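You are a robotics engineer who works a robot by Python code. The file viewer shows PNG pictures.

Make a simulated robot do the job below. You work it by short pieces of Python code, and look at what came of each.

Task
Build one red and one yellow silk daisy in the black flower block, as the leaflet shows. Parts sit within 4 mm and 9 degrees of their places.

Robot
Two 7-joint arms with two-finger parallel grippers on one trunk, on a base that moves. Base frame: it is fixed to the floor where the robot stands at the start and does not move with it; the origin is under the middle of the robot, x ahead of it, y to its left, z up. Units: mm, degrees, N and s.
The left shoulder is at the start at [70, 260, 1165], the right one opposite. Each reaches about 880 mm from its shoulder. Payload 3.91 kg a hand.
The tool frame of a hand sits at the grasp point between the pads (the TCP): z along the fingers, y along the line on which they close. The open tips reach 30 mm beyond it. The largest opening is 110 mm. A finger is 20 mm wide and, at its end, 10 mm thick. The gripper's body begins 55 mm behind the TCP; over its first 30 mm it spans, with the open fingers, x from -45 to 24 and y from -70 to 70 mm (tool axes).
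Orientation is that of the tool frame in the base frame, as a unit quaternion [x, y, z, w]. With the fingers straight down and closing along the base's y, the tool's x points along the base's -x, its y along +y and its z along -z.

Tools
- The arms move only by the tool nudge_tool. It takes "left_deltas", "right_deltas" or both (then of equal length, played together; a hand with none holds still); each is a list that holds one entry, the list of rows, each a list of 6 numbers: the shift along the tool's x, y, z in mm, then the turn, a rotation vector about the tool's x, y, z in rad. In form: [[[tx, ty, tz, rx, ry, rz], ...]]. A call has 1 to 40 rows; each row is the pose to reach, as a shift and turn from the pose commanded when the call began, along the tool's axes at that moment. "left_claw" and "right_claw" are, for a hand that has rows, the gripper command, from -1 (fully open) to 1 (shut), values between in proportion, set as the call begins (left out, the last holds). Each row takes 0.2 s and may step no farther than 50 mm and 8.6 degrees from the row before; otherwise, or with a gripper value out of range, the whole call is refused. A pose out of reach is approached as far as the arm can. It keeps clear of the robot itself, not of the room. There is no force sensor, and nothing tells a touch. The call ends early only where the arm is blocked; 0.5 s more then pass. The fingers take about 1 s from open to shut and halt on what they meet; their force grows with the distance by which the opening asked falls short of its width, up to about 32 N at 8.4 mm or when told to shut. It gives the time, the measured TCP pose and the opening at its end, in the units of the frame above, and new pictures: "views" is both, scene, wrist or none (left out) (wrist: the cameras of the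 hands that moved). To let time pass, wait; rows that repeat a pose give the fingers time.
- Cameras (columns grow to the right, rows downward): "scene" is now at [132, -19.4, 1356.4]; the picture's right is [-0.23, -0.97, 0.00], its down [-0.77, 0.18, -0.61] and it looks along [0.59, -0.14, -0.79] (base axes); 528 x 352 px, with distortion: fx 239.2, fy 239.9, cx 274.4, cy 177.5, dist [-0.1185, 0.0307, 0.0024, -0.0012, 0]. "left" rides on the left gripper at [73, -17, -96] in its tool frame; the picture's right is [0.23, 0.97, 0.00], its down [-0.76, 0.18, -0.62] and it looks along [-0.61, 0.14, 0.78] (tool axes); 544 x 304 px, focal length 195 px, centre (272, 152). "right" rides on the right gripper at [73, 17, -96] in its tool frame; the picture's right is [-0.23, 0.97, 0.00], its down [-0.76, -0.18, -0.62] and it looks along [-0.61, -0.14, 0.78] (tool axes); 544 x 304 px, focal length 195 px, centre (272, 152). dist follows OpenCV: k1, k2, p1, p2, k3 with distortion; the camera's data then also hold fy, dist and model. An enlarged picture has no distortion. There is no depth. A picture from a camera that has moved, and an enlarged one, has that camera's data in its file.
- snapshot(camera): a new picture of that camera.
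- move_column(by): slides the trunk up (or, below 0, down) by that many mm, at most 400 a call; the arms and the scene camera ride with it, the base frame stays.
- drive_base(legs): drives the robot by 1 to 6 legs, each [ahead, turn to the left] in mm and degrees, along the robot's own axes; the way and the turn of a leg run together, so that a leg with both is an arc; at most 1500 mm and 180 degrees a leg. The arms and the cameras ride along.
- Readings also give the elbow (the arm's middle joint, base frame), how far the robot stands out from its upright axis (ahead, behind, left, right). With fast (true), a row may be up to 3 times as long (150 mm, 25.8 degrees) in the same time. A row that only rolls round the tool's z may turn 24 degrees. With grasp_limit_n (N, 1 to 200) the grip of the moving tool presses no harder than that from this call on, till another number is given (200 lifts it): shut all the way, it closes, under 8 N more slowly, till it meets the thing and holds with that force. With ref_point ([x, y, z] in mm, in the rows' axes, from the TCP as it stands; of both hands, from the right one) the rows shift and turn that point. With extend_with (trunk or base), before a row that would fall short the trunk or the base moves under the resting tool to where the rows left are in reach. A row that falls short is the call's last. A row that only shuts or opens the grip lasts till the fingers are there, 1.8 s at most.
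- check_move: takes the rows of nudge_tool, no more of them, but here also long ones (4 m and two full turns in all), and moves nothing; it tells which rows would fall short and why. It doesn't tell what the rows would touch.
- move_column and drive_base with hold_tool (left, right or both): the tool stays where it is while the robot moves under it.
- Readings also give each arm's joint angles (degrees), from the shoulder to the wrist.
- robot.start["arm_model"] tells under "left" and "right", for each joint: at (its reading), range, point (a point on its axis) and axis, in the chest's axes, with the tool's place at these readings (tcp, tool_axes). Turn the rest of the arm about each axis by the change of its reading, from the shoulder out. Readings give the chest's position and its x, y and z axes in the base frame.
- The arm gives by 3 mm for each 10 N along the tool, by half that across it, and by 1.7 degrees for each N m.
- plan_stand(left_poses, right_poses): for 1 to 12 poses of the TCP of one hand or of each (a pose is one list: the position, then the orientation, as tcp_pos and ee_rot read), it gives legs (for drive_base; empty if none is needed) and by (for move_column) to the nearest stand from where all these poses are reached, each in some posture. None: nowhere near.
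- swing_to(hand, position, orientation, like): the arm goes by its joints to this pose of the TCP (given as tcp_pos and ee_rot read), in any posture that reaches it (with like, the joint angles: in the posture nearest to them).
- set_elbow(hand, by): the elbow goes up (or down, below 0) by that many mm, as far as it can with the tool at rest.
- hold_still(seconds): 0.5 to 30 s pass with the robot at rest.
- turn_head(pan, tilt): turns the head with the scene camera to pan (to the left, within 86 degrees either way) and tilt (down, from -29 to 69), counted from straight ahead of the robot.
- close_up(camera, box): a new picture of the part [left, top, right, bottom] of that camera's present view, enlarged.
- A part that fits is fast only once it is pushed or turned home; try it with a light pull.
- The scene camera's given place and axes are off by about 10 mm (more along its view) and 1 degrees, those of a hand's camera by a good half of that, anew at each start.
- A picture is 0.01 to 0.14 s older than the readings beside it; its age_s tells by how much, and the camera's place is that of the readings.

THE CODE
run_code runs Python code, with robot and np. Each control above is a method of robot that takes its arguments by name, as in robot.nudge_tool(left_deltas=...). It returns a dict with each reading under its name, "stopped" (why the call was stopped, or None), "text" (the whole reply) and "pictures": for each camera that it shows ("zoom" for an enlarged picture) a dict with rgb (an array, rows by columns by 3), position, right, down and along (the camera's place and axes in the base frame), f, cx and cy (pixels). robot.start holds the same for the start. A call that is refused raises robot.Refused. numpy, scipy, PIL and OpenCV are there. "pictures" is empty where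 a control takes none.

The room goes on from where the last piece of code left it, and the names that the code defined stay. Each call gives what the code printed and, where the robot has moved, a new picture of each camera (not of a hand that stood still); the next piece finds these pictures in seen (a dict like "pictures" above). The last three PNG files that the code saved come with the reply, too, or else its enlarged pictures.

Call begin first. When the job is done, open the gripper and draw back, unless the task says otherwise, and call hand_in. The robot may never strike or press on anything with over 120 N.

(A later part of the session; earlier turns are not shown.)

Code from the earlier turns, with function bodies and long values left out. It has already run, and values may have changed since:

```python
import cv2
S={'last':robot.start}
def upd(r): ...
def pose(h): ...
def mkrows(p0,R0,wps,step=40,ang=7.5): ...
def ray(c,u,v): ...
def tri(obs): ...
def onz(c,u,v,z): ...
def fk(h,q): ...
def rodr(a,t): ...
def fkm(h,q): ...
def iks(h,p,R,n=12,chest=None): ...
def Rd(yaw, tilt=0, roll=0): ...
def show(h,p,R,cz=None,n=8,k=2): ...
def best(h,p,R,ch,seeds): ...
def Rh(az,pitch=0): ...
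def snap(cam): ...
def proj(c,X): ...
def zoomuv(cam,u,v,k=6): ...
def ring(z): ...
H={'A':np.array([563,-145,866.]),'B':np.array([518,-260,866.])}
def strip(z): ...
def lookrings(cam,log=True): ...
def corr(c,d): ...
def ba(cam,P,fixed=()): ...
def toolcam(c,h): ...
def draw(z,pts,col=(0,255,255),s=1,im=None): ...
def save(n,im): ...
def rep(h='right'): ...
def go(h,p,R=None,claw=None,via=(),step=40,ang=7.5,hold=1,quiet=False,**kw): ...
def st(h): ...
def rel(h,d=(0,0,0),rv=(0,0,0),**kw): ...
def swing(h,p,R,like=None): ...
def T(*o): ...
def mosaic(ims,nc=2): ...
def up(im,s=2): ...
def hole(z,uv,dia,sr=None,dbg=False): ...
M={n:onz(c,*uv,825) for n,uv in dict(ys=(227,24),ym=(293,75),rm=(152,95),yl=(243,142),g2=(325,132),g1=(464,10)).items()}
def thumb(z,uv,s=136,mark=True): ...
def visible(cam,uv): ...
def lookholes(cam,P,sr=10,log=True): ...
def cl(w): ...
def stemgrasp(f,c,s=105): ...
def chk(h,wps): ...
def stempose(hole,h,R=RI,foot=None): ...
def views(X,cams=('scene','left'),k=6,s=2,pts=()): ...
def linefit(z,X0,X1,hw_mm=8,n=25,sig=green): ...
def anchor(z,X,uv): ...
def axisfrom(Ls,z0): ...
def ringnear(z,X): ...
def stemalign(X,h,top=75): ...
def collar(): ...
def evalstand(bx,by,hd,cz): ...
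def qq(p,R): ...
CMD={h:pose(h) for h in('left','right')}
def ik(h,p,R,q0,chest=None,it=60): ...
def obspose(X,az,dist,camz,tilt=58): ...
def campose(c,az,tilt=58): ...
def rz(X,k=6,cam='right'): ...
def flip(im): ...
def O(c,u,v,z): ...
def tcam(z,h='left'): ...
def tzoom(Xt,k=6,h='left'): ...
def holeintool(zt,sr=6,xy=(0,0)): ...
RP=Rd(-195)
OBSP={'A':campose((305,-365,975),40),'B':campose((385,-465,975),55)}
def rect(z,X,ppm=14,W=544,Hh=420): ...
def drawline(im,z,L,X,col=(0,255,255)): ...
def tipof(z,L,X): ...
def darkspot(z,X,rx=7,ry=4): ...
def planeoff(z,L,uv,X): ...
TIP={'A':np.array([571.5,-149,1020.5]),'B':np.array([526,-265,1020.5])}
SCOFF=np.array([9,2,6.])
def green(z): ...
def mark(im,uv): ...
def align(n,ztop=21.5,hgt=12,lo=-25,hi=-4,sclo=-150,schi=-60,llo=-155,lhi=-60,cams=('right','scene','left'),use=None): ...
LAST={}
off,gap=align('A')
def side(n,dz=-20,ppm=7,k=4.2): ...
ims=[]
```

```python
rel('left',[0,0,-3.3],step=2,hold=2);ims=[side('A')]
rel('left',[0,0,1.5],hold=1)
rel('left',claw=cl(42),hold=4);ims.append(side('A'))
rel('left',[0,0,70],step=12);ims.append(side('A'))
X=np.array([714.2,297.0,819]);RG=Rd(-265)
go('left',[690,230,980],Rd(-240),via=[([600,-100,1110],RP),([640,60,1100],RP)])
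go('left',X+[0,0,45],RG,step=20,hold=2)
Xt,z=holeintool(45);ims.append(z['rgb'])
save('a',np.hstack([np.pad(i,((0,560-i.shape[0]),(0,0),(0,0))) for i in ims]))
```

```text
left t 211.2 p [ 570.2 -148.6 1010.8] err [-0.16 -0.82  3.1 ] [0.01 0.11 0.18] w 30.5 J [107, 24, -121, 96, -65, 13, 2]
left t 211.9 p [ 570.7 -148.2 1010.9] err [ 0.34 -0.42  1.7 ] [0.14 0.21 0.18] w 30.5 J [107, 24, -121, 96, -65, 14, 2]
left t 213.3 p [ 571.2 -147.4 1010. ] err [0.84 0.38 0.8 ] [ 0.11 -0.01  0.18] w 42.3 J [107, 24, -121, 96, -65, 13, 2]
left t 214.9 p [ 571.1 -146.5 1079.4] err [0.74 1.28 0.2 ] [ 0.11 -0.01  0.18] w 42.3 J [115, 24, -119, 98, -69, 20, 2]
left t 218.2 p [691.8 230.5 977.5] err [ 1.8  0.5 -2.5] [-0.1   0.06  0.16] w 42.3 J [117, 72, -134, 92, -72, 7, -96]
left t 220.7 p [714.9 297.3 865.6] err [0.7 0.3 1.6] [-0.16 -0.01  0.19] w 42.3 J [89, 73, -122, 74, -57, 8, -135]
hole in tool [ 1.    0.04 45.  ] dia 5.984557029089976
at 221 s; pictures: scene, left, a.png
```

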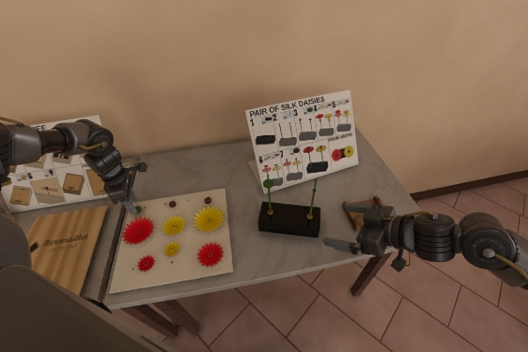

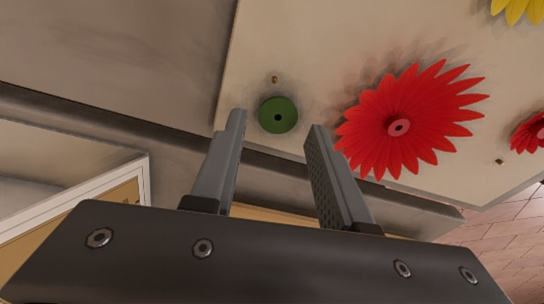

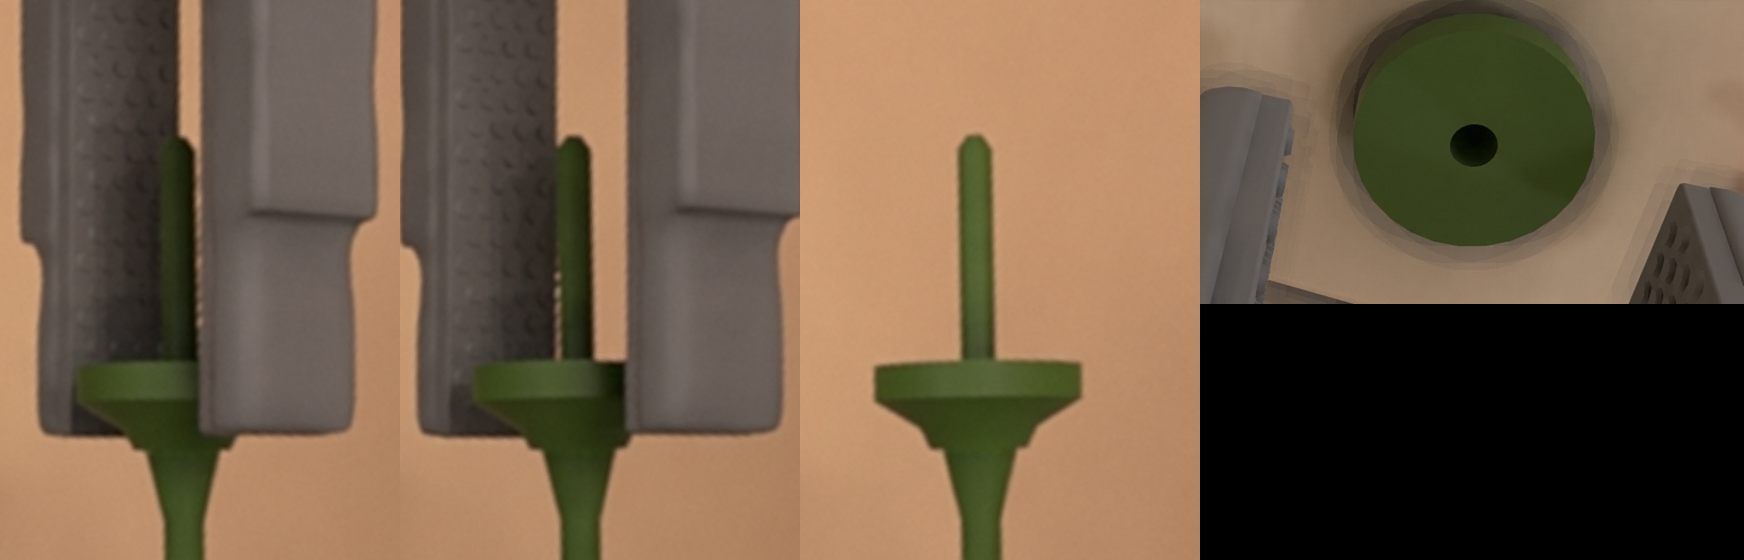

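```python
def centre(zt,tol=0.6,n=3,x0=0.0):
    for i in range(n):
        Xt,z=holeintool(zt,sr=4)
        if Xt is None:print('no hole');return None,z
        e=np.array([Xt[0]-x0,Xt[1]+0.4,0])
        if abs(e[1])<tol and abs(e[0])<1.5:break
        rel('left',CMD['left'][1].apply(e),hold=2,quiet=True)
    return Xt,z
rel('left',[0,0,-23.5],step=6,hold=2)
Xt,z0=centre(21.5,tol=1)
rel('left',claw=1,hold=7,grasp_limit_n=14)
rel('left',[0,0,30],step=8,hold=1)
Xt,z2_=holeintool(21.5)
assert 28<S['last']['left_grip_width']<32
RB=Rd(-208)
go('right',*OBSP['B'],hold=1)
go('left',[600,-60,1115],RP,via=[([690,230,1000],Rd(-240)),([640,80,1110],RP)])
go('left',[526,-263,1075],RB,via=[([526,-263,1115],RB)])
rel('left',[0,0,-13],step=5,hold=2)
off,gap=align('B')
```

```text
left t 221.9 p [715.  297.2 840.9] err [0.8 0.2 0.4] [-0.17  0.15  0.19] w 42.3 J [84, 71, -122, 72, -53, 9, -134]
hole in tool [ 0.55  0.19 21.5 ] dia 5.9054519920266255
left t 224.5 p [715.1 297.7 840.9] err [0.9 0.7 0.4] [-0.17  0.15  0.19] w 28.3 J [84, 71, -122, 72, -53, 9, -135]
left t 225.7 p [714.6 295.8 870.7] err [ 0.4 -1.2  0.2] [-0.17  0.15  0.19] w 28.3 J [89, 73, -121, 75, -59, 8, -135]
hole in tool [ 0.33 -0.54 21.5 ] dia 5.979810120365207
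right t 227.2 p [ 454.9 -378.4  981.3] err [-2.62  0.82 -0.6 ] [-0.14  0.06 -0.01] w 110.0 J [68, 28, -76, 79, -47, 21, 49]
left t 230.8 p [ 601.4  -58.4 1116.5] err [1.4 1.6 1.5] [-0.24 -0.08 -0.06] w 28.3 J [123, 36, -123, 104, -72, 22, -5]
left t 233.0 p [ 526.5 -263.3 1075.2] err [ 0.5 -0.3  0.2] [ 0.    0.   -0.02] w 28.3 J [112, 6, -119, 81, -67, 26, -8]
left t 234.0 p [ 526.2 -262.8 1063.4] err [0.2 0.2 1.4] [ 0.03  0.11 -0.02] w 28.3 J [111, 6, -119, 81, -67, 25, -7]
right: n [-0.81  0.58] off 0.05 gap 6.82 tipz 1022.7 holew 5.4 contrast 0.08 fit 25 botz-cmd 1.0
scene: n [0.46 0.89] off 2.52 fit 37
left: n [0.17 0.99] off 2.45 fit 30
OFFSET [1.45 2.16] gap 6.82
at 234 s; pictures: scene, right, left, a.png
```

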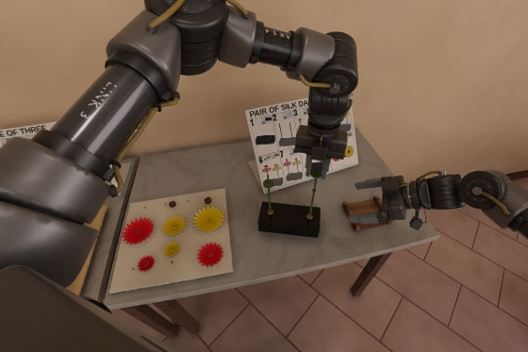

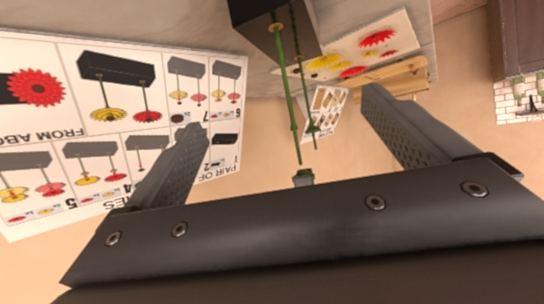

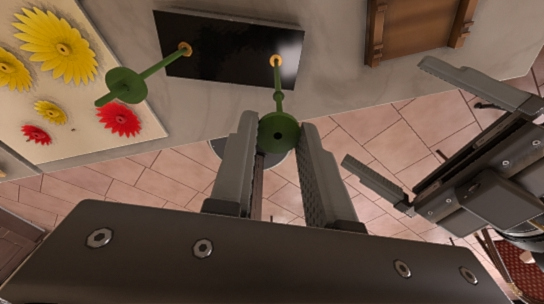

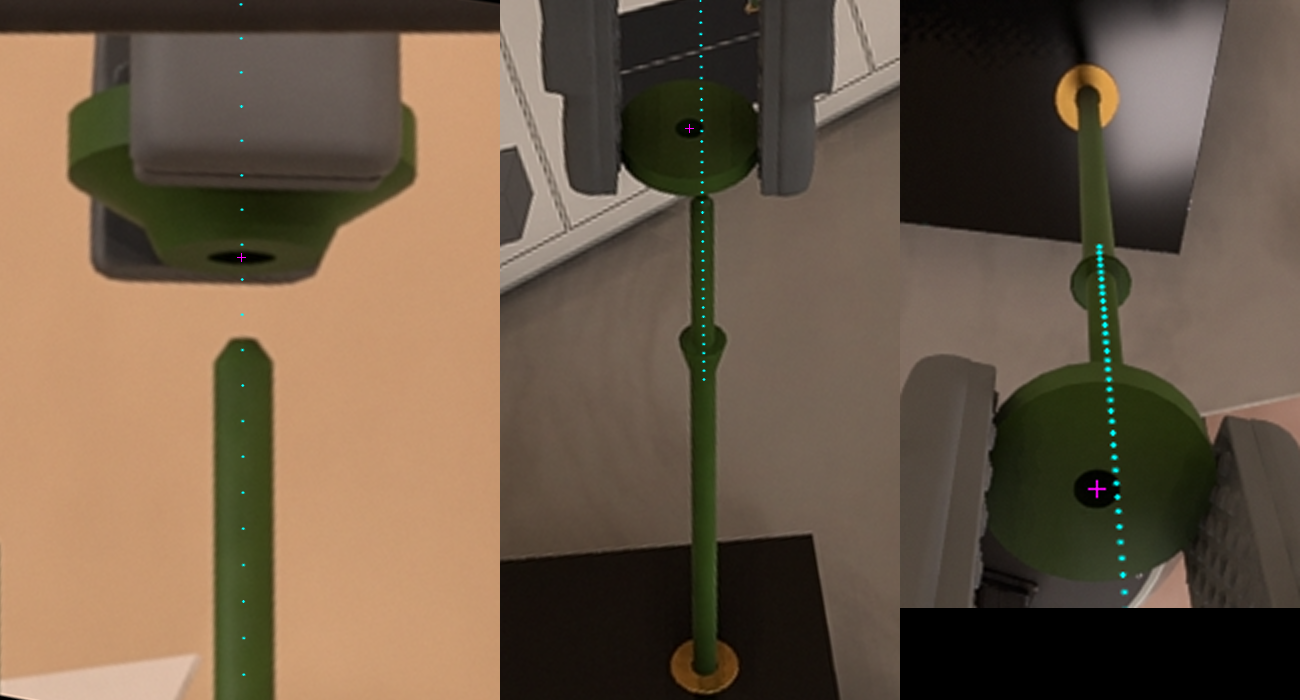

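```python
OBSP['B']=campose((385,-465,978),55,63)
go('right',*OBSP['B'],hold=1)
def servo(n,off,gap,tol=0.5,tg=2.5,**kw):
    for i in range(4):
        assert np.linalg.norm(off)<5 and gap>0.8
        rel('left',[-off[0],-off[1],-max(0,gap-tg) if i==0 else 0],step=3,hold=2)
        off,gap=align(n,**kw)
        if off is None or np.linalg.norm(off)<tol:break
        off=off*0.8
    return off,gap
off,gap=servo('B',off,gap)
```

```text
right t 234.8 p [ 454.7 -380.4  995.2] err [-2.23 -0.34  0.58] [ 0.04 -0.17 -0.02] w 110.0 J [66, 29, -74, 79, -45, 24, 48]
left t 235.6 p [ 523.7 -264.4 1059.2] err [-0.85  0.76  1.52] [ 0.    0.   -0.02] w 28.3 J [111, 6, -119, 81, -66, 24, -7]
right: n [-0.81  0.58] off -0.41 gap 2.47 tipz 1024.4 holew 5.4 contrast 0.09 fit 25 botz-cmd 2.7
scene: n [0.46 0.89] off 0.37 fit 34
left: n [0.2  0.98] off 0.05 fit 31
OFFSET [0.56 0.03] gap 2.47
left t 236.3 p [ 523.7 -264.4 1059.1] err [-0.4   0.79  1.42] [ 0.    0.   -0.02] w 28.3 J [111, 6, -119, 81, -66, 24, -7]
right: n [-0.81  0.58] off -0.34 gap 2.46 tipz 1024.3 holew 5.3 contrast 0.12 fit 25 botz-cmd 2.6
scene: n [0.46 0.89] off 0.38 fit 34
left: n [0.2  0.98] off 0.18 fit 29
OFFSET [0.52 0.12] gap 2.46
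left t 237.0 p [ 523.7 -264.4 1059.1] err [0.01 0.88 1.42] [ 0.    0.   -0.02] w 28.3 J [111, 6, -119, 81, -66, 24, -7]
right: n [-0.81  0.58] off -0.35 gap 2.46 tipz 1024.3 holew 5.3 contrast 0.10 fit 25 botz-cmd 2.6
scene: n [0.46 0.89] off 0.49 fit 35
left: n [0.2  0.98] off 0.30 fit 30
OFFSET [0.59 0.21] gap 2.46
left t 237.7 p [ 523.8 -265.3 1058. ] err [0.58 0.15 0.32] [ 0.    0.   -0.02] w 28.3 J [111, 6, -119, 81, -66, 24, -7]
right: n [-0.81  0.58] off 0.30 gap 2.40 tipz 1024.3 holew 5.3 contrast 0.08 fit 25 botz-cmd 2.5
scene: n [0.46 0.89] off -0.01 fit 32
left: n [0.2  0.98] off 0.03 fit 29
OFFSET [-0.28  0.11] gap 2.4
at 238 s; pictures: scene, right, left, a.png
```

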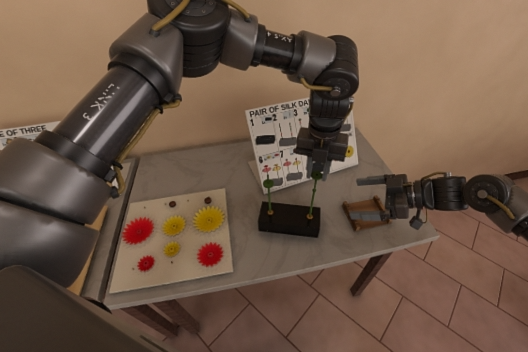

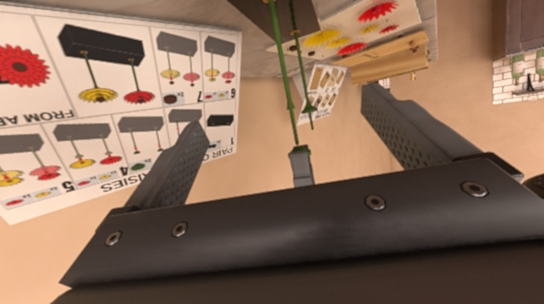

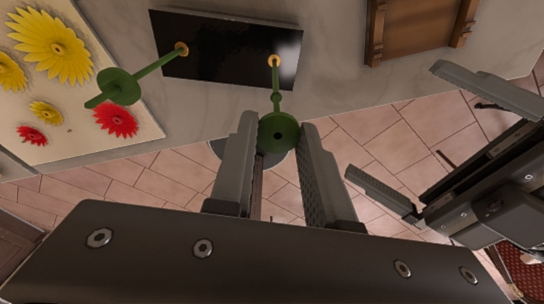

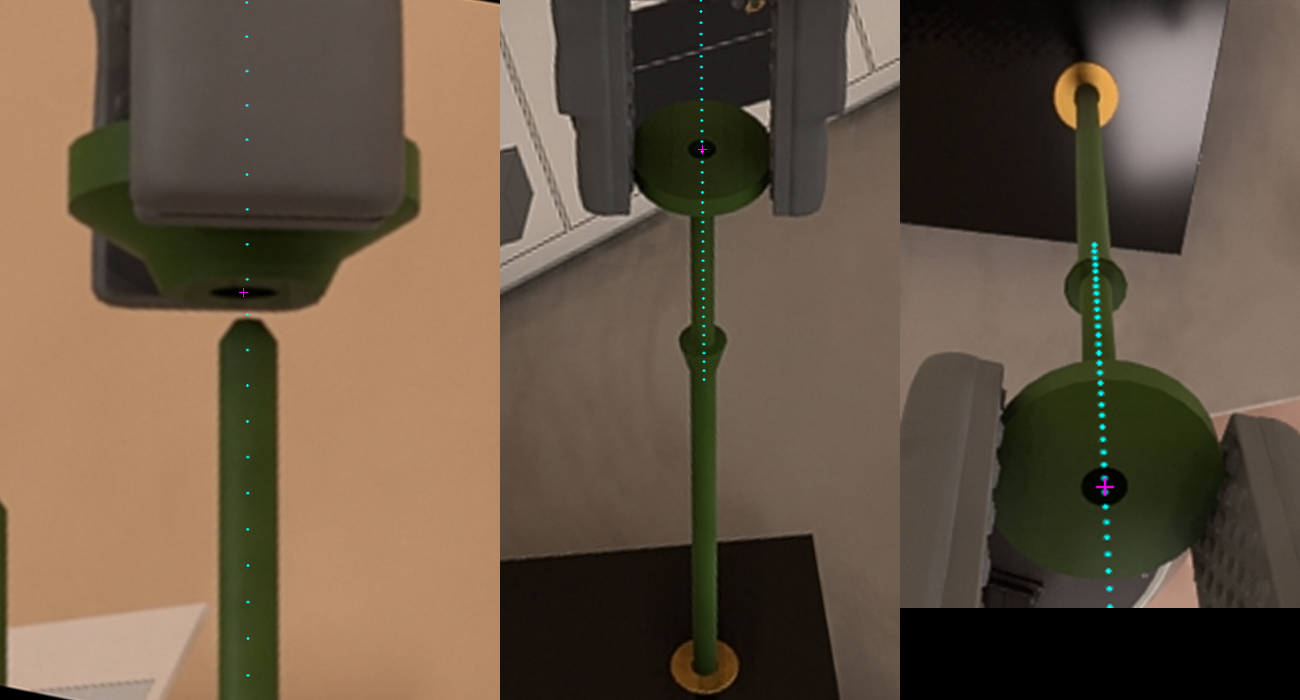

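```python
ims=[]
for dz in (-9,-20,-17,-3):
    rel('left',[0,0,dz],step=3,hold=2);ims.append(side('B'))
    if pose('left')[0][2]-CMD['left'][0][2]>2.8:break
save('a',np.hstack(ims))
```

```text
left t 238.8 p [ 523.6 -266.1 1049.4] err [ 0.38 -0.65  0.72] [ 0.    0.   -0.02] w 28.3 J [110, 5, -120, 81, -65, 24, -6]
left t 240.7 p [ 524.5 -266.1 1028.6] err [ 1.28 -0.65 -0.08] [ 0.03  0.11 -0.02] w 28.3 J [108, 5, -121, 81, -64, 22, -6]
left t 242.4 p [ 524.6 -264.8 1012.6] err [1.38 0.65 0.92] [ 0.    0.   -0.02] w 28.3 J [106, 5, -121, 81, -63, 21, -6]
left t 243.1 p [ 522.7 -265.6 1010.4] err [-0.52 -0.15  1.72] [ 0.    0.   -0.02] w 28.3 J [106, 5, -121, 81, -63, 20, -6]
at 243 s; pictures: scene, left, a.png
```

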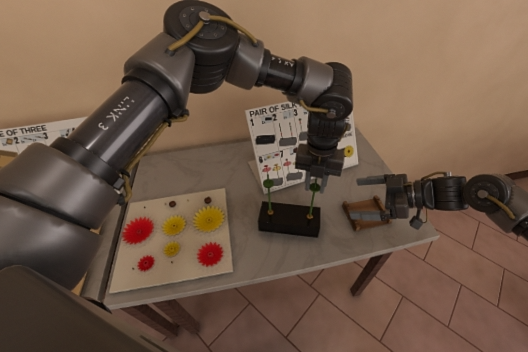

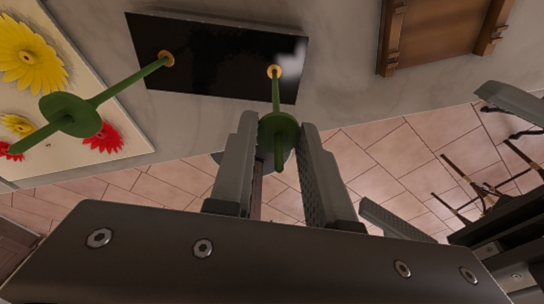

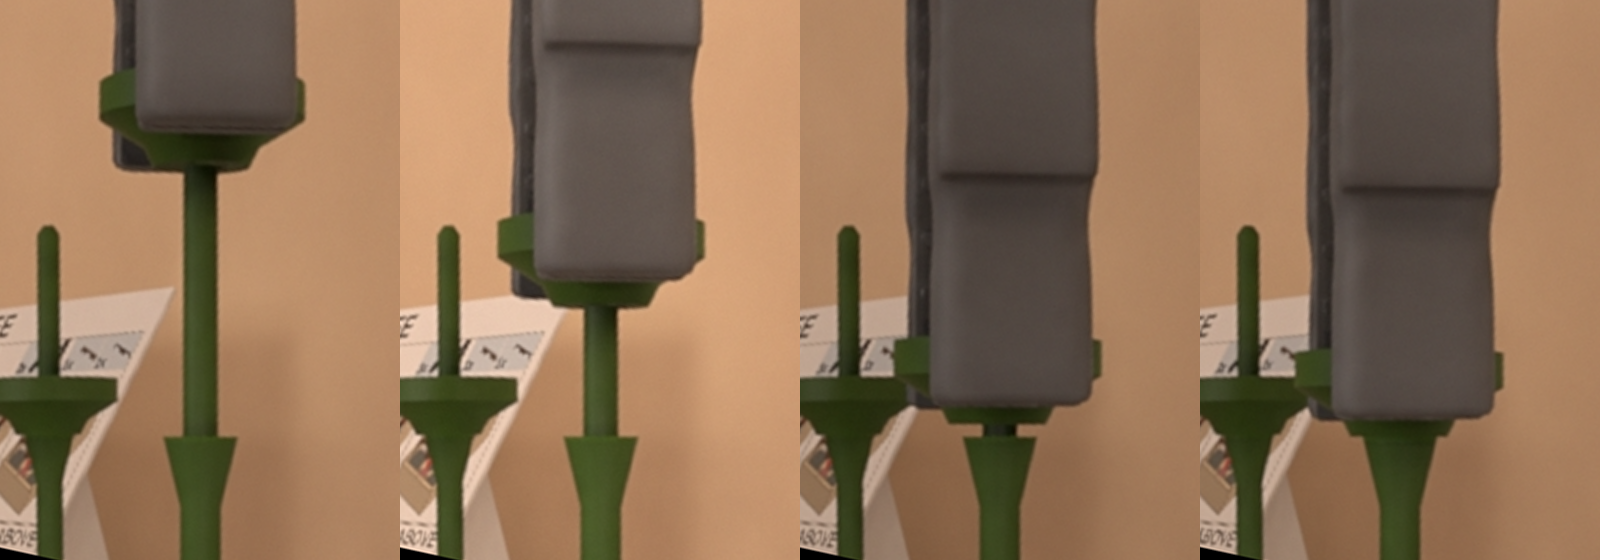

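```python
rel('left',[0,0,1.0],hold=1)
rel('left',claw=cl(42),hold=4)
rel('left',[0,0,70],step=12)
go('left',[620,200,1000],Rd(-190),via=[([540,-230,1115],RB),([610,40,1110],RP)],claw=cl(60))
p,R=campose((470,-480,1000),0,45)
go('right',p,R,via=[(CMD['right'][0]+[0,-80,10],Rd(30,55))],hold=2)
```

```text
left t 243.6 p [ 522.  -266.5 1009.5] err [-1.22 -1.05 -0.18] [ 0.    0.   -0.02] w 28.3 J [106, 5, -121, 81, -63, 20, -6]
left t 245.0 p [ 522.2 -266.4 1009.3] err [-1.02 -0.95 -0.38] [ 0.    0.   -0.02] w 42.1 J [106, 5, -121, 81, -63, 20, -6]
left t 246.8 p [ 523.2 -265.  1080. ] err [-0.02  0.45  0.32] [ 0.    0.   -0.02] w 42.1 J [113, 6, -118, 81, -68, 26, -7]
left t 250.3 p [ 620.6  199.2 1001.1] err [ 0.6 -0.8  1.1] [-0.1   0.12  0.02] w 59.9 J [126, 75, -136, 113, -76, 4, -30]
right t 252.9 p [ 580.3 -490.   980.2] err [-0.25  0.2  -1.36] [-0.21 -0.18 -0.09] w 110.0 J [72, 15, -71, 61, -44, -21, 79]
at 253 s; pictures: scene, right, left
```

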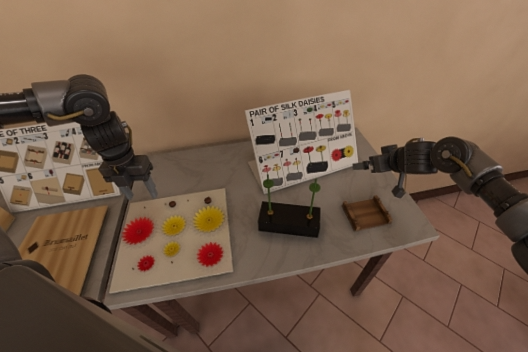

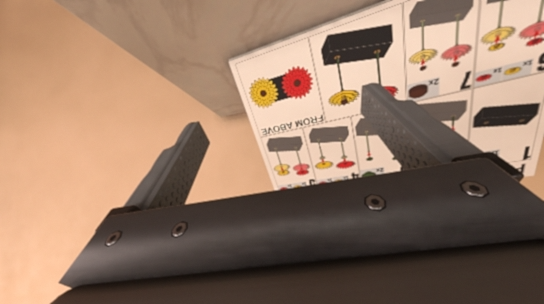

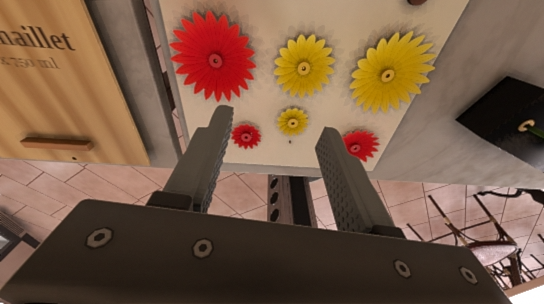

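```python
zA=zoomuv('right',281,87,k=6);zB=zoomuv('right',300,85,k=2.5)
save('a',np.vstack([flip(up(zA['rgb'])),flip(up(zB['rgb']))]))
def topview(z,X,zpl,ppm=5,S_=600):
    # image of the horizontal plane z=zpl round X, +x up, +y left
    o=(np.arange(S_)-S_/2+.5)/ppm;YY,XX=np.meshgrid(X[1]-o,X[0]-o);D=np.stack([XX,YY,np.full_like(XX,zpl)],-1)-z['position']
    w=D@z['along'];return cv2.remap(z['rgb'],(z['cx']-.5+z['f']*(D@z['right'])/w).astype(np.float32),(z['cy']-.5+z['f']*(D@z['down'])/w).astype(np.float32),cv2.INTER_CUBIC)
ims=[]
for n,dz in(('rl',6),('ym',2),('ys',-1),('yl',6)):
    ims.append(topview(rz(M[n],cam='left',k=3),M[n]+[1.5,0.5,0],816+dz,ppm=4,S_=500))
save('b',mosaic(ims))
```

```text
at 253 s; pictures: a.png, b.png
```

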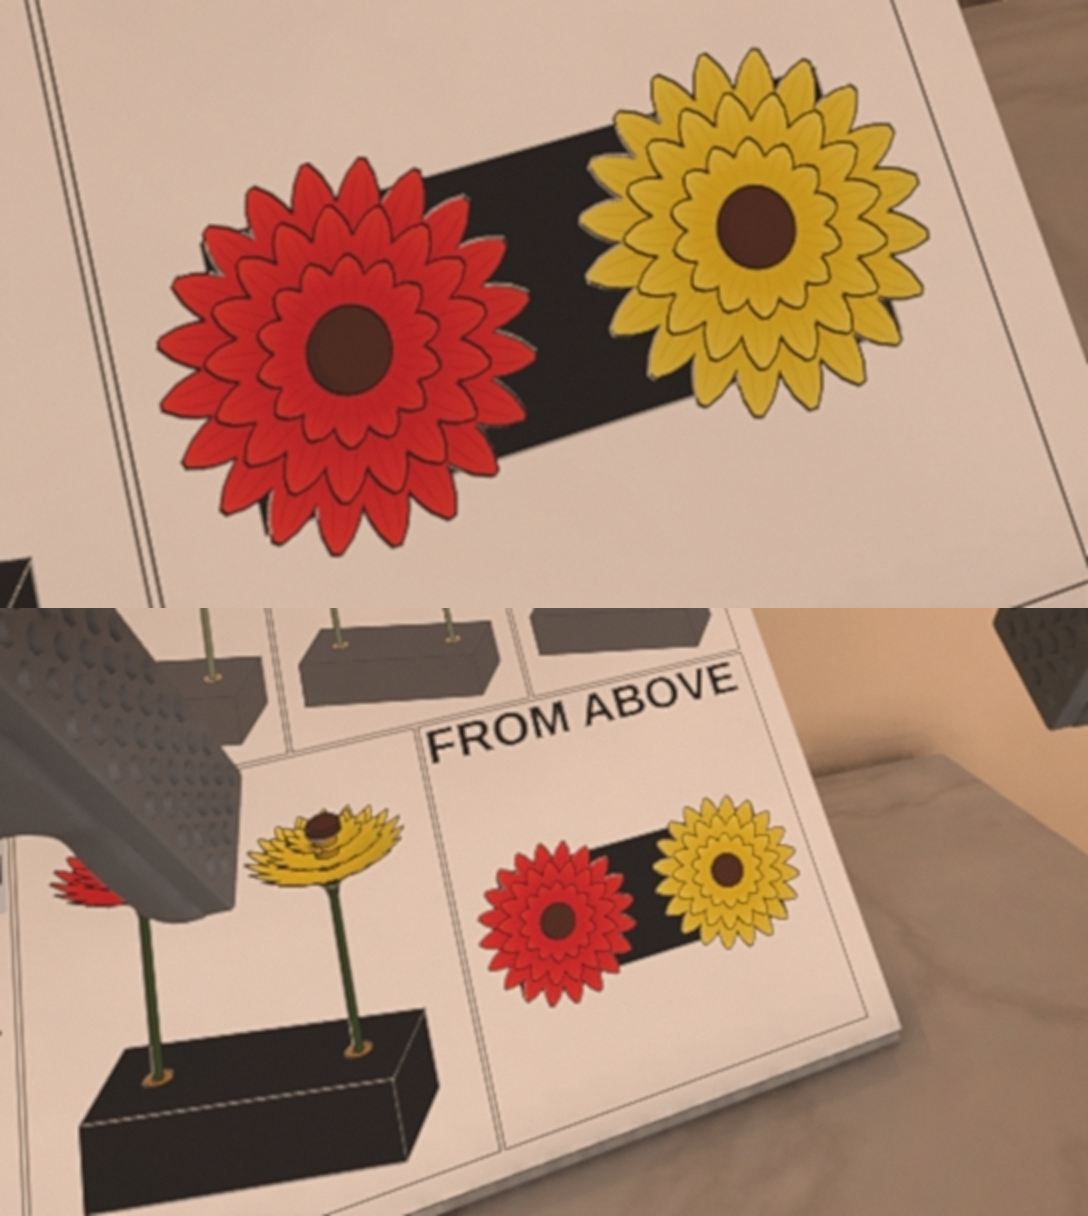

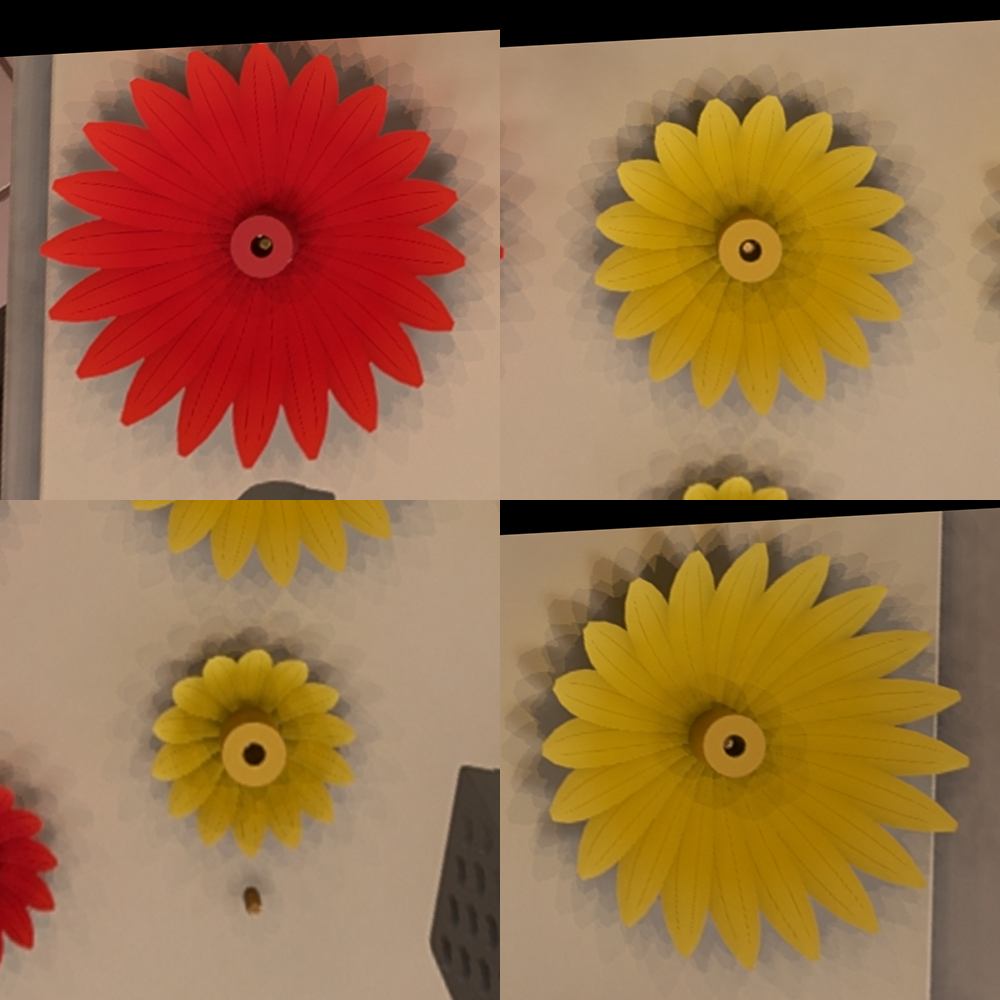

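```python
img=flip(up(zA['rgb']))
# homography from large-petal tips of both flowers to the block's frame (x right along block, y up)
def tp(c,k):return [c+53*np.cos(np.radians(18*k)),53*np.sin(np.radians(18*k))]
src=[(529,297),(503,238),(360,157),(158,346),(183,464),(337,556),(536,355),(917,175),(754,47),(580,218),(759,417),(929,234),(349,349),(756,227)]
dst=[tp(-62,0),tp(-62,1),tp(-62,4),tp(-62,9),tp(-62,11),tp(-62,14),tp(-62,19),tp(62,0),tp(62,4),tp(62,9),tp(62,14),tp(62,19),[-62,0],[62,0]]
dpx=np.array([[600+5*x,300-5*y] for x,y in dst],np.float32)
Hm,_=cv2.findHomography(np.array(src,np.float32),dpx);print(np.abs(cv2.perspectiveTransform(np.array([src],np.float32),Hm)[0]-dpx).max(1))
W=cv2.warpPerspective(img,Hm,(1200,600),flags=cv2.INTER_CUBIC)
for cx in (-62,62):
    for N,r in((20,53),(17,39.5),(14,26)):
        for k in range(N):
            cv2.circle(W,(int(600+5*(cx+r*np.cos(2*np.pi*k/N))),int(300-5*r*np.sin(2*np.pi*k/N))),3,(0,255,255),-1)
save('a',W)
```

```text
[2.89 4.07 0.21 3.52 2.13 0.14 0.6  2.43 0.45 0.72 0.16 1.79 0.73 1.72]
at 253 s; pictures: a.png
```

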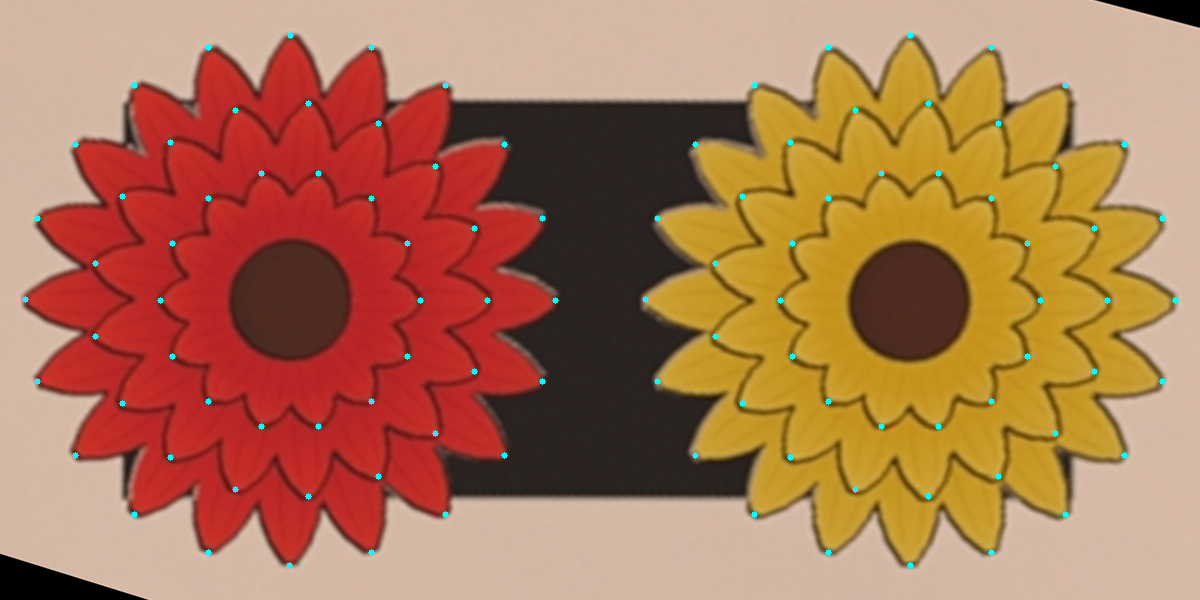

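```python
AXIS=np.degrees(np.arctan2(*(H['B']-H['A'])[1::-1]));print(AXIS)
def phase(z,X,zpl,N,Rr,col):
    im=topview(z,X,zpl,ppm=5,S_=600).astype(float);r,g,b=im[...,0],im[...,1],im[...,2]
    m=(r>50)&(b<0.3*r)&((g<0.3*r) if col=='r' else (g>0.5*r))
    o=(np.arange(600)-299.5)/5;YY,XX=np.meshgrid(-o,-o);rr=np.hypot(XX,YY);th=np.arctan2(YY,XX)
    band=(rr>Rr*0.86)&(rr<Rr*1.03);c=np.sum((m*np.exp(1j*N*th))[band])/band.sum()
    return np.degrees(np.angle(c))/N,abs(c)
RING={'l':(20,53,822),'m':(17,39.5,818.5),'s':(14,26,815.5)}
def wrap(a,per):return (a+per/2)%per-per/2
def ringturn(n):
    N,Rr,zpl=RING[n[1]];z=rz(M[n],cam='left',k=2.6);k=z['f']/((M[n]-z['position'])@z['along']);e=hole(z,proj(z,M[n]),6*k,7*k)
    X=onz(z,*e[0],816.3);ph,a=phase(z,X,zpl,N,Rr,n[0]);t=wrap(AXIS-ph+19.4,360/N)-19.4
    print(n,X,'phase',round(ph,1),round(a,2),'turn needed',round(t,1));return X,t
TURN={}
for n in('rl','ym','yl','ys','rs'):
    try:X,TURN[n]=ringturn(n)
    except Exception as e:print(n,e)
go('right',*OBSP['A'],via=[([440,-470,990],Rd(25,55))],hold=1)
X,t=ringturn('rl')
go('left',np.r_[X[:2],841+20],Rd(-195-t),claw=cl(24),step=25,via=[(np.r_[X[:2],900],Rd(-195-t))],hold=2)
Xt,z=centre(44.5)
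save('a',draw(z,[Xt,[0,0,44.5]],s=2))
```

```text
-111.40049636783992
rl [619.6  276.49 816.3 ] phase -1.6 0.2 turn needed -19.8
ym [616.36 162.14 816.3 ] phase -6.8 0.18 turn needed -19.9
yl [613.17  47.89 816.3 ] phase -1.5 0.18 turn needed -19.9
ys [533.5  166.29 816.3 ] phase -2.3 0.11 turn needed -32.0
rs [502.37 240.63 816.3 ] phase -4.2 0.13 turn needed -30.1
right t 255.5 p [ 397.2 -298.6  982.7] err [-0.05  2.31  0.8 ] [-0.09  0.04 -0.05] w 110.0 J [58, 34, -72, 111, -38, -12, 68]
rl [619.18 276.4  816.3 ] phase -1.6 0.2 turn needed -19.8
left t 258.2 p [618.6 275.6 860.1] err [-0.58 -0.8  -0.9 ] [-0.12  0.11  0.12] w 24.1 J [97, 82, -130, 101, -57, -5, -32]
hole in tool [-0.97 -1.46 44.5 ] dia 6.000297993030396
hole in tool [ 0.72 -0.92 44.5 ] dia 6.074463480448678
at 259 s; pictures: scene, right, left, a.png
```

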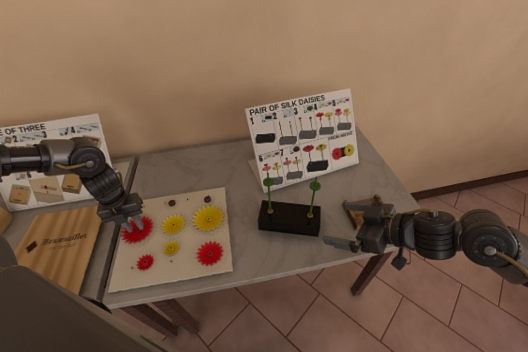

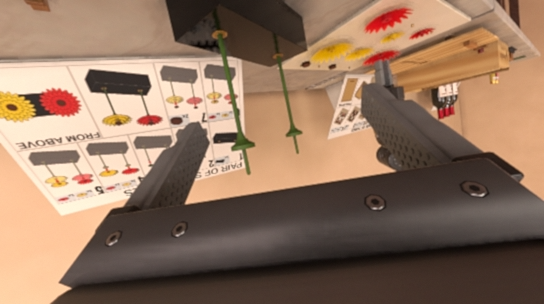

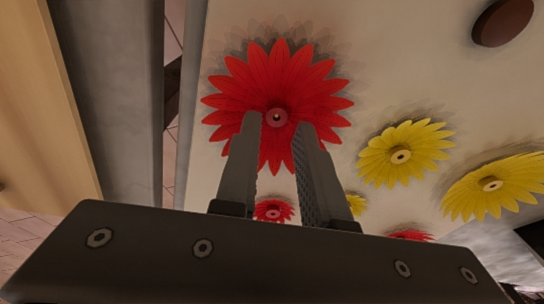

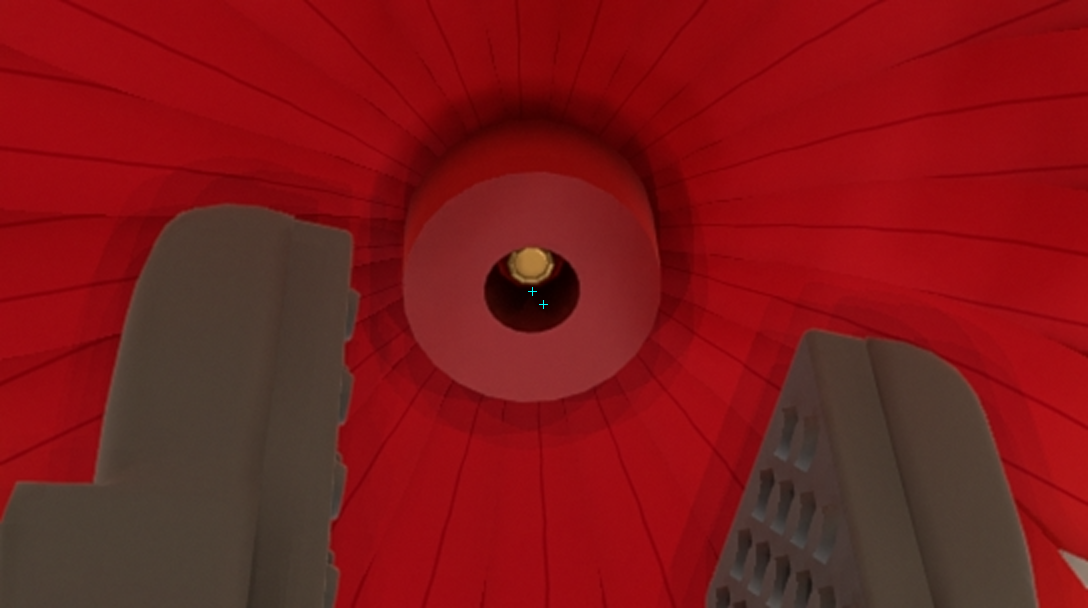

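```python
def pickring(zt=841,col='r'):
    p,R=CMD['left'];go('left',[p[0],p[1],zt+7],step=6,hold=2);centre(31.5,tol=0.7)
    p,R=CMD['left'];go('left',[p[0],p[1],zt],step=3,hold=2)
    Xt,z0=holeintool(24.5)
    rel('left',claw=1,hold=7,grasp_limit_n=14);Xt,z1=holeintool(24.5)
    rel('left',[0,0,15],step=3,hold=1);Xt,z2=holeintool(24.5)
    rel('left',[0,0,25],step=10,hold=1)
    p,R=CMD['left'];z3=rect(rz(p-[0,0,28]),p-[0,0,28],ppm=4.5,W=544,Hh=304)
    save('a',mosaic([z0['rgb'],z1['rgb'],z2['rgb'],z3['rgb']]))
pickring()
```

```text
left t 260.1 p [618.6 277.3 848.5] err [ 0.47 -0.07  0.5 ] [-0.12  0.11  0.12] w 24.1 J [95, 81, -129, 100, -56, -5, -32]
hole in tool [ 0.33  0.04 31.5 ] dia 5.993711047801203
left t 261.2 p [618.3 276.4 844.6] err [ 0.17 -0.97  3.6 ] [-0.12  0.11  0.12] w 24.2 J [94, 81, -129, 100, -55, -5, -32]
hole in tool [ 2.18 -0.7  24.5 ] dia 5.878877119690915
left t 263.8 p [618.4 276.6 844.1] err [ 0.27 -0.77  3.1 ] [-0.12  0.11  0.23] w 15.1 J [94, 81, -129, 100, -55, -5, -32]
hole in tool [ 1.81 -0.95 24.5 ] dia 6.103432720474121
left t 265.2 p [618.3 277.1 855.5] err [ 0.17 -0.27 -0.5 ] [-0.12  0.11  0.23] w 15.1 J [96, 82, -128, 101, -58, -5, -32]
hole in tool [ 1.99 -0.97 24.5 ] dia 5.906896702176252
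left t 266.1 p [616.9 275.9 881. ] err [-1.23 -1.47  0.  ] [-0.12  0.11  0.23] w 15.1 J [99, 84, -125, 104, -65, -5, -32]
at 266 s; pictures: scene, left, a.png
```

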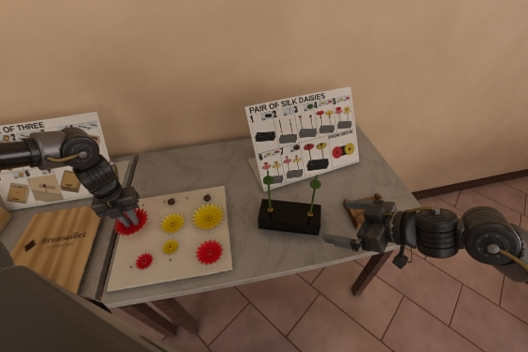

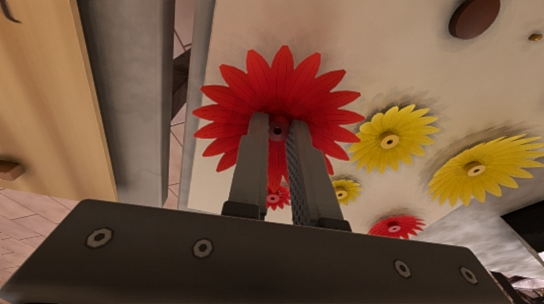

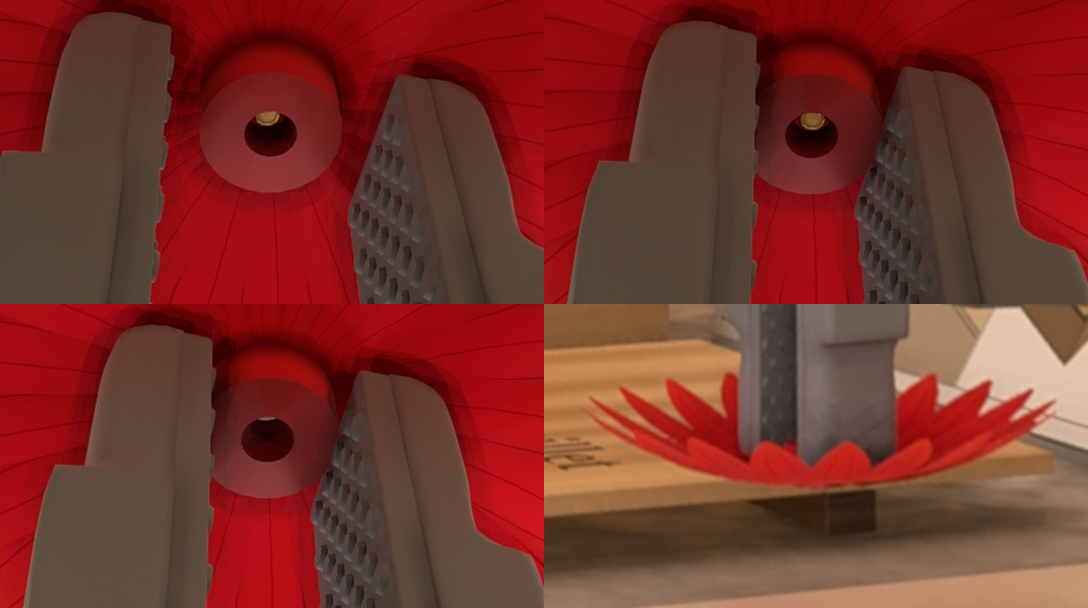

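```python
PA=np.array([571.3,-147.8]);PB=np.array([523.5,-265.4])
def carry(P,R,zt,ztop,hgt,gap=8):
    p,R0=CMD['left'];zz=1022+gap+ztop+hgt
    go('left',[600,20,1115],R,via=[([p[0],p[1],950],R0),([600,80,1100],R)],step=35,quiet=True)
    go('left',[P[0],P[1],zz+15],R,via=[([P[0],P[1],1115],R)],step=30,quiet=True)
    go('left',[P[0],P[1],zz],R,step=5,hold=2)
carry(PA,RP,0,27.3,9)
holeintool(27.3)
off,gap=align('A',27.3,9,sclo=-155,schi=-95,cams=('right','scene'))
X=TIP['A'];save('b',rect(rz(X,k=3),X,ppm=8,W=1000,Hh=600)['rgb'])
```

```text
left t 272.5 p [ 571.2 -148.6 1065.2] err [-0.1 -0.8 -1.1] [ 0.    0.   -0.06] w 15.1 J [115, 24, -119, 97, -69, 20, 2]
hole in tool [ 0.25 -0.48 27.3 ] dia 5.995813940892765
right: n [-0.63  0.77] off -3.11 gap 7.59 tipz 1023.3 holew 5.0 contrast 0.46 fit 25 botz-cmd 0.9
scene: n [0.17 0.98] off -1.66 fit 38
OFFSET [ 2.35 -2.1 ] gap 7.59
at 273 s; pictures: scene, left, a.png, b.png
```

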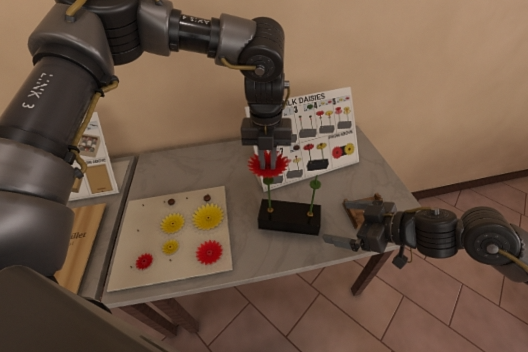

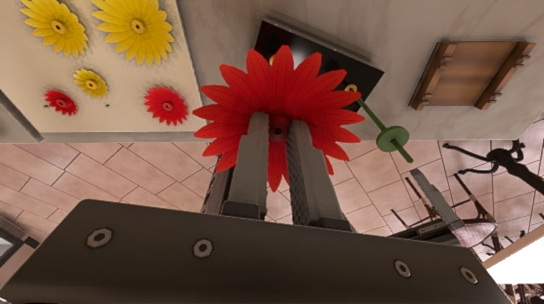

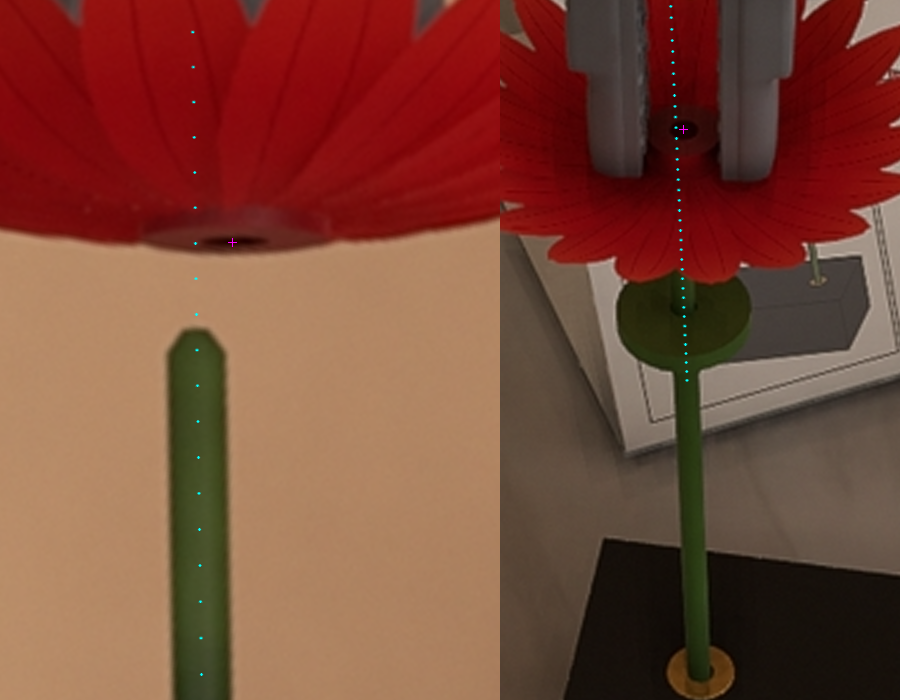

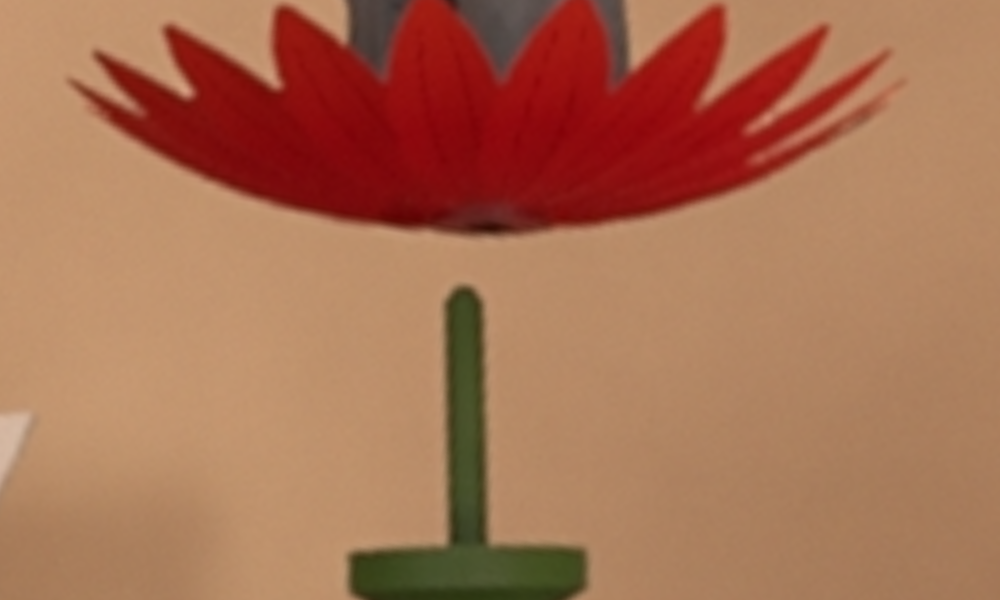

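```python
KW=dict(ztop=27.3,hgt=9,sclo=-158,schi=-90,cams=('right','scene'))
off,gap=servo('A',off,gap,tol=0.6,**KW)
```

```text
left t 273.4 p [ 568.4 -147.3 1060.6] err [-0.55 -1.6  -0.61] [-0.13 -0.1  -0.06] w 15.1 J [115, 24, -119, 98, -68, 20, 2]
right: n [-0.63  0.77] off 0.06 gap 3.64 tipz 1023.3 holew 5.0 contrast 0.45 fit 25 botz-cmd 2.0
scene: n [0.17 0.98] off 0.23 fit 40
OFFSET [0.15 0.21] gap 3.64
at 273 s; pictures: scene, left, a.png
```

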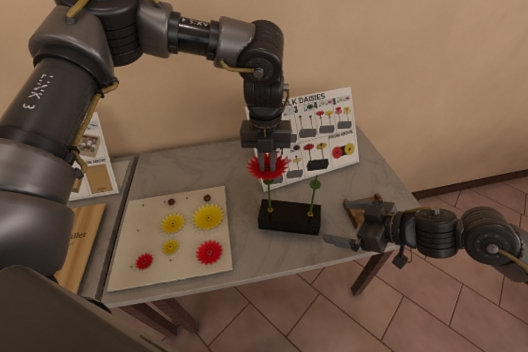

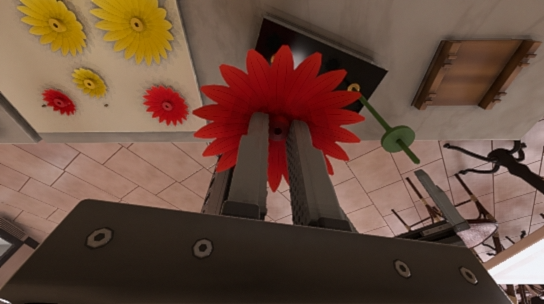

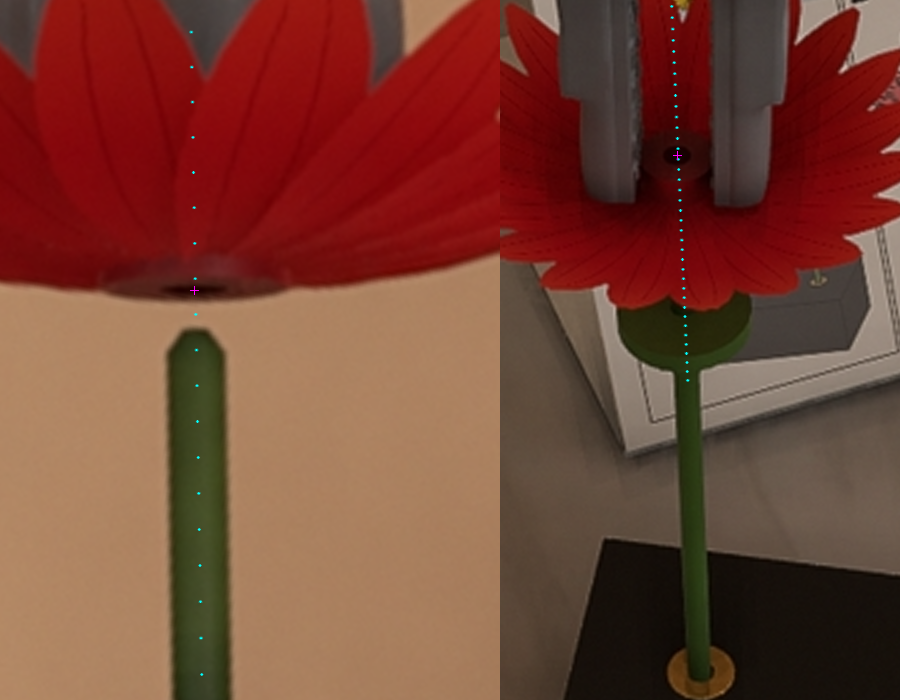

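```python
def side(n,dz=-20,ppm=6,k=3.6):
    X=TIP[n]+[0,0,dz];return rect(rz(X,k=k),X,ppm=ppm,W=720,Hh=400)['rgb']
def thread(n,steps,lim=2.6):
    ims=[];e0=pose('left')[0][2]-CMD['left'][0][2]
    for d_ in steps:
        rel('left',d_,step=3,hold=2);ims.append(side(n))
        if pose('left')[0][2]-CMD['left'][0][2]>lim:print('contact');break
    ims=ims[-3:]+[tzoom([0,0,26],k=4)['rgb']]
    save('a',mosaic(ims))
thread('A',[[0,0,-9],[1.2,-1,-20],[0,0,-6],[0,0,-2.5]])
```

```text
left t 274.5 p [ 569.3 -145.7 1051.9] err [ 0.35  0.   -0.31] [-0.13 -0.1  -0.06] w 15.1 J [114, 24, -120, 98, -68, 18, 2]
left t 276.4 p [ 570.4 -147.6 1034. ] err [ 0.25 -0.9   1.79] [ 0.    0.   -0.06] w 15.1 J [112, 24, -120, 98, -67, 17, 2]
left t 277.3 p [ 570.5 -147.  1026.4] err [ 0.35 -0.3   0.19] [-0.13 -0.1  -0.06] w 15.1 J [111, 24, -120, 98, -67, 16, 2]
left t 278.0 p [ 570.6 -146.7 1026.2] err [0.45 0.   2.49] [-0.13 -0.1  -0.06] w 15.1 J [111, 24, -120, 98, -66, 16, 2]
at 278 s; pictures: scene, left, a.png
```

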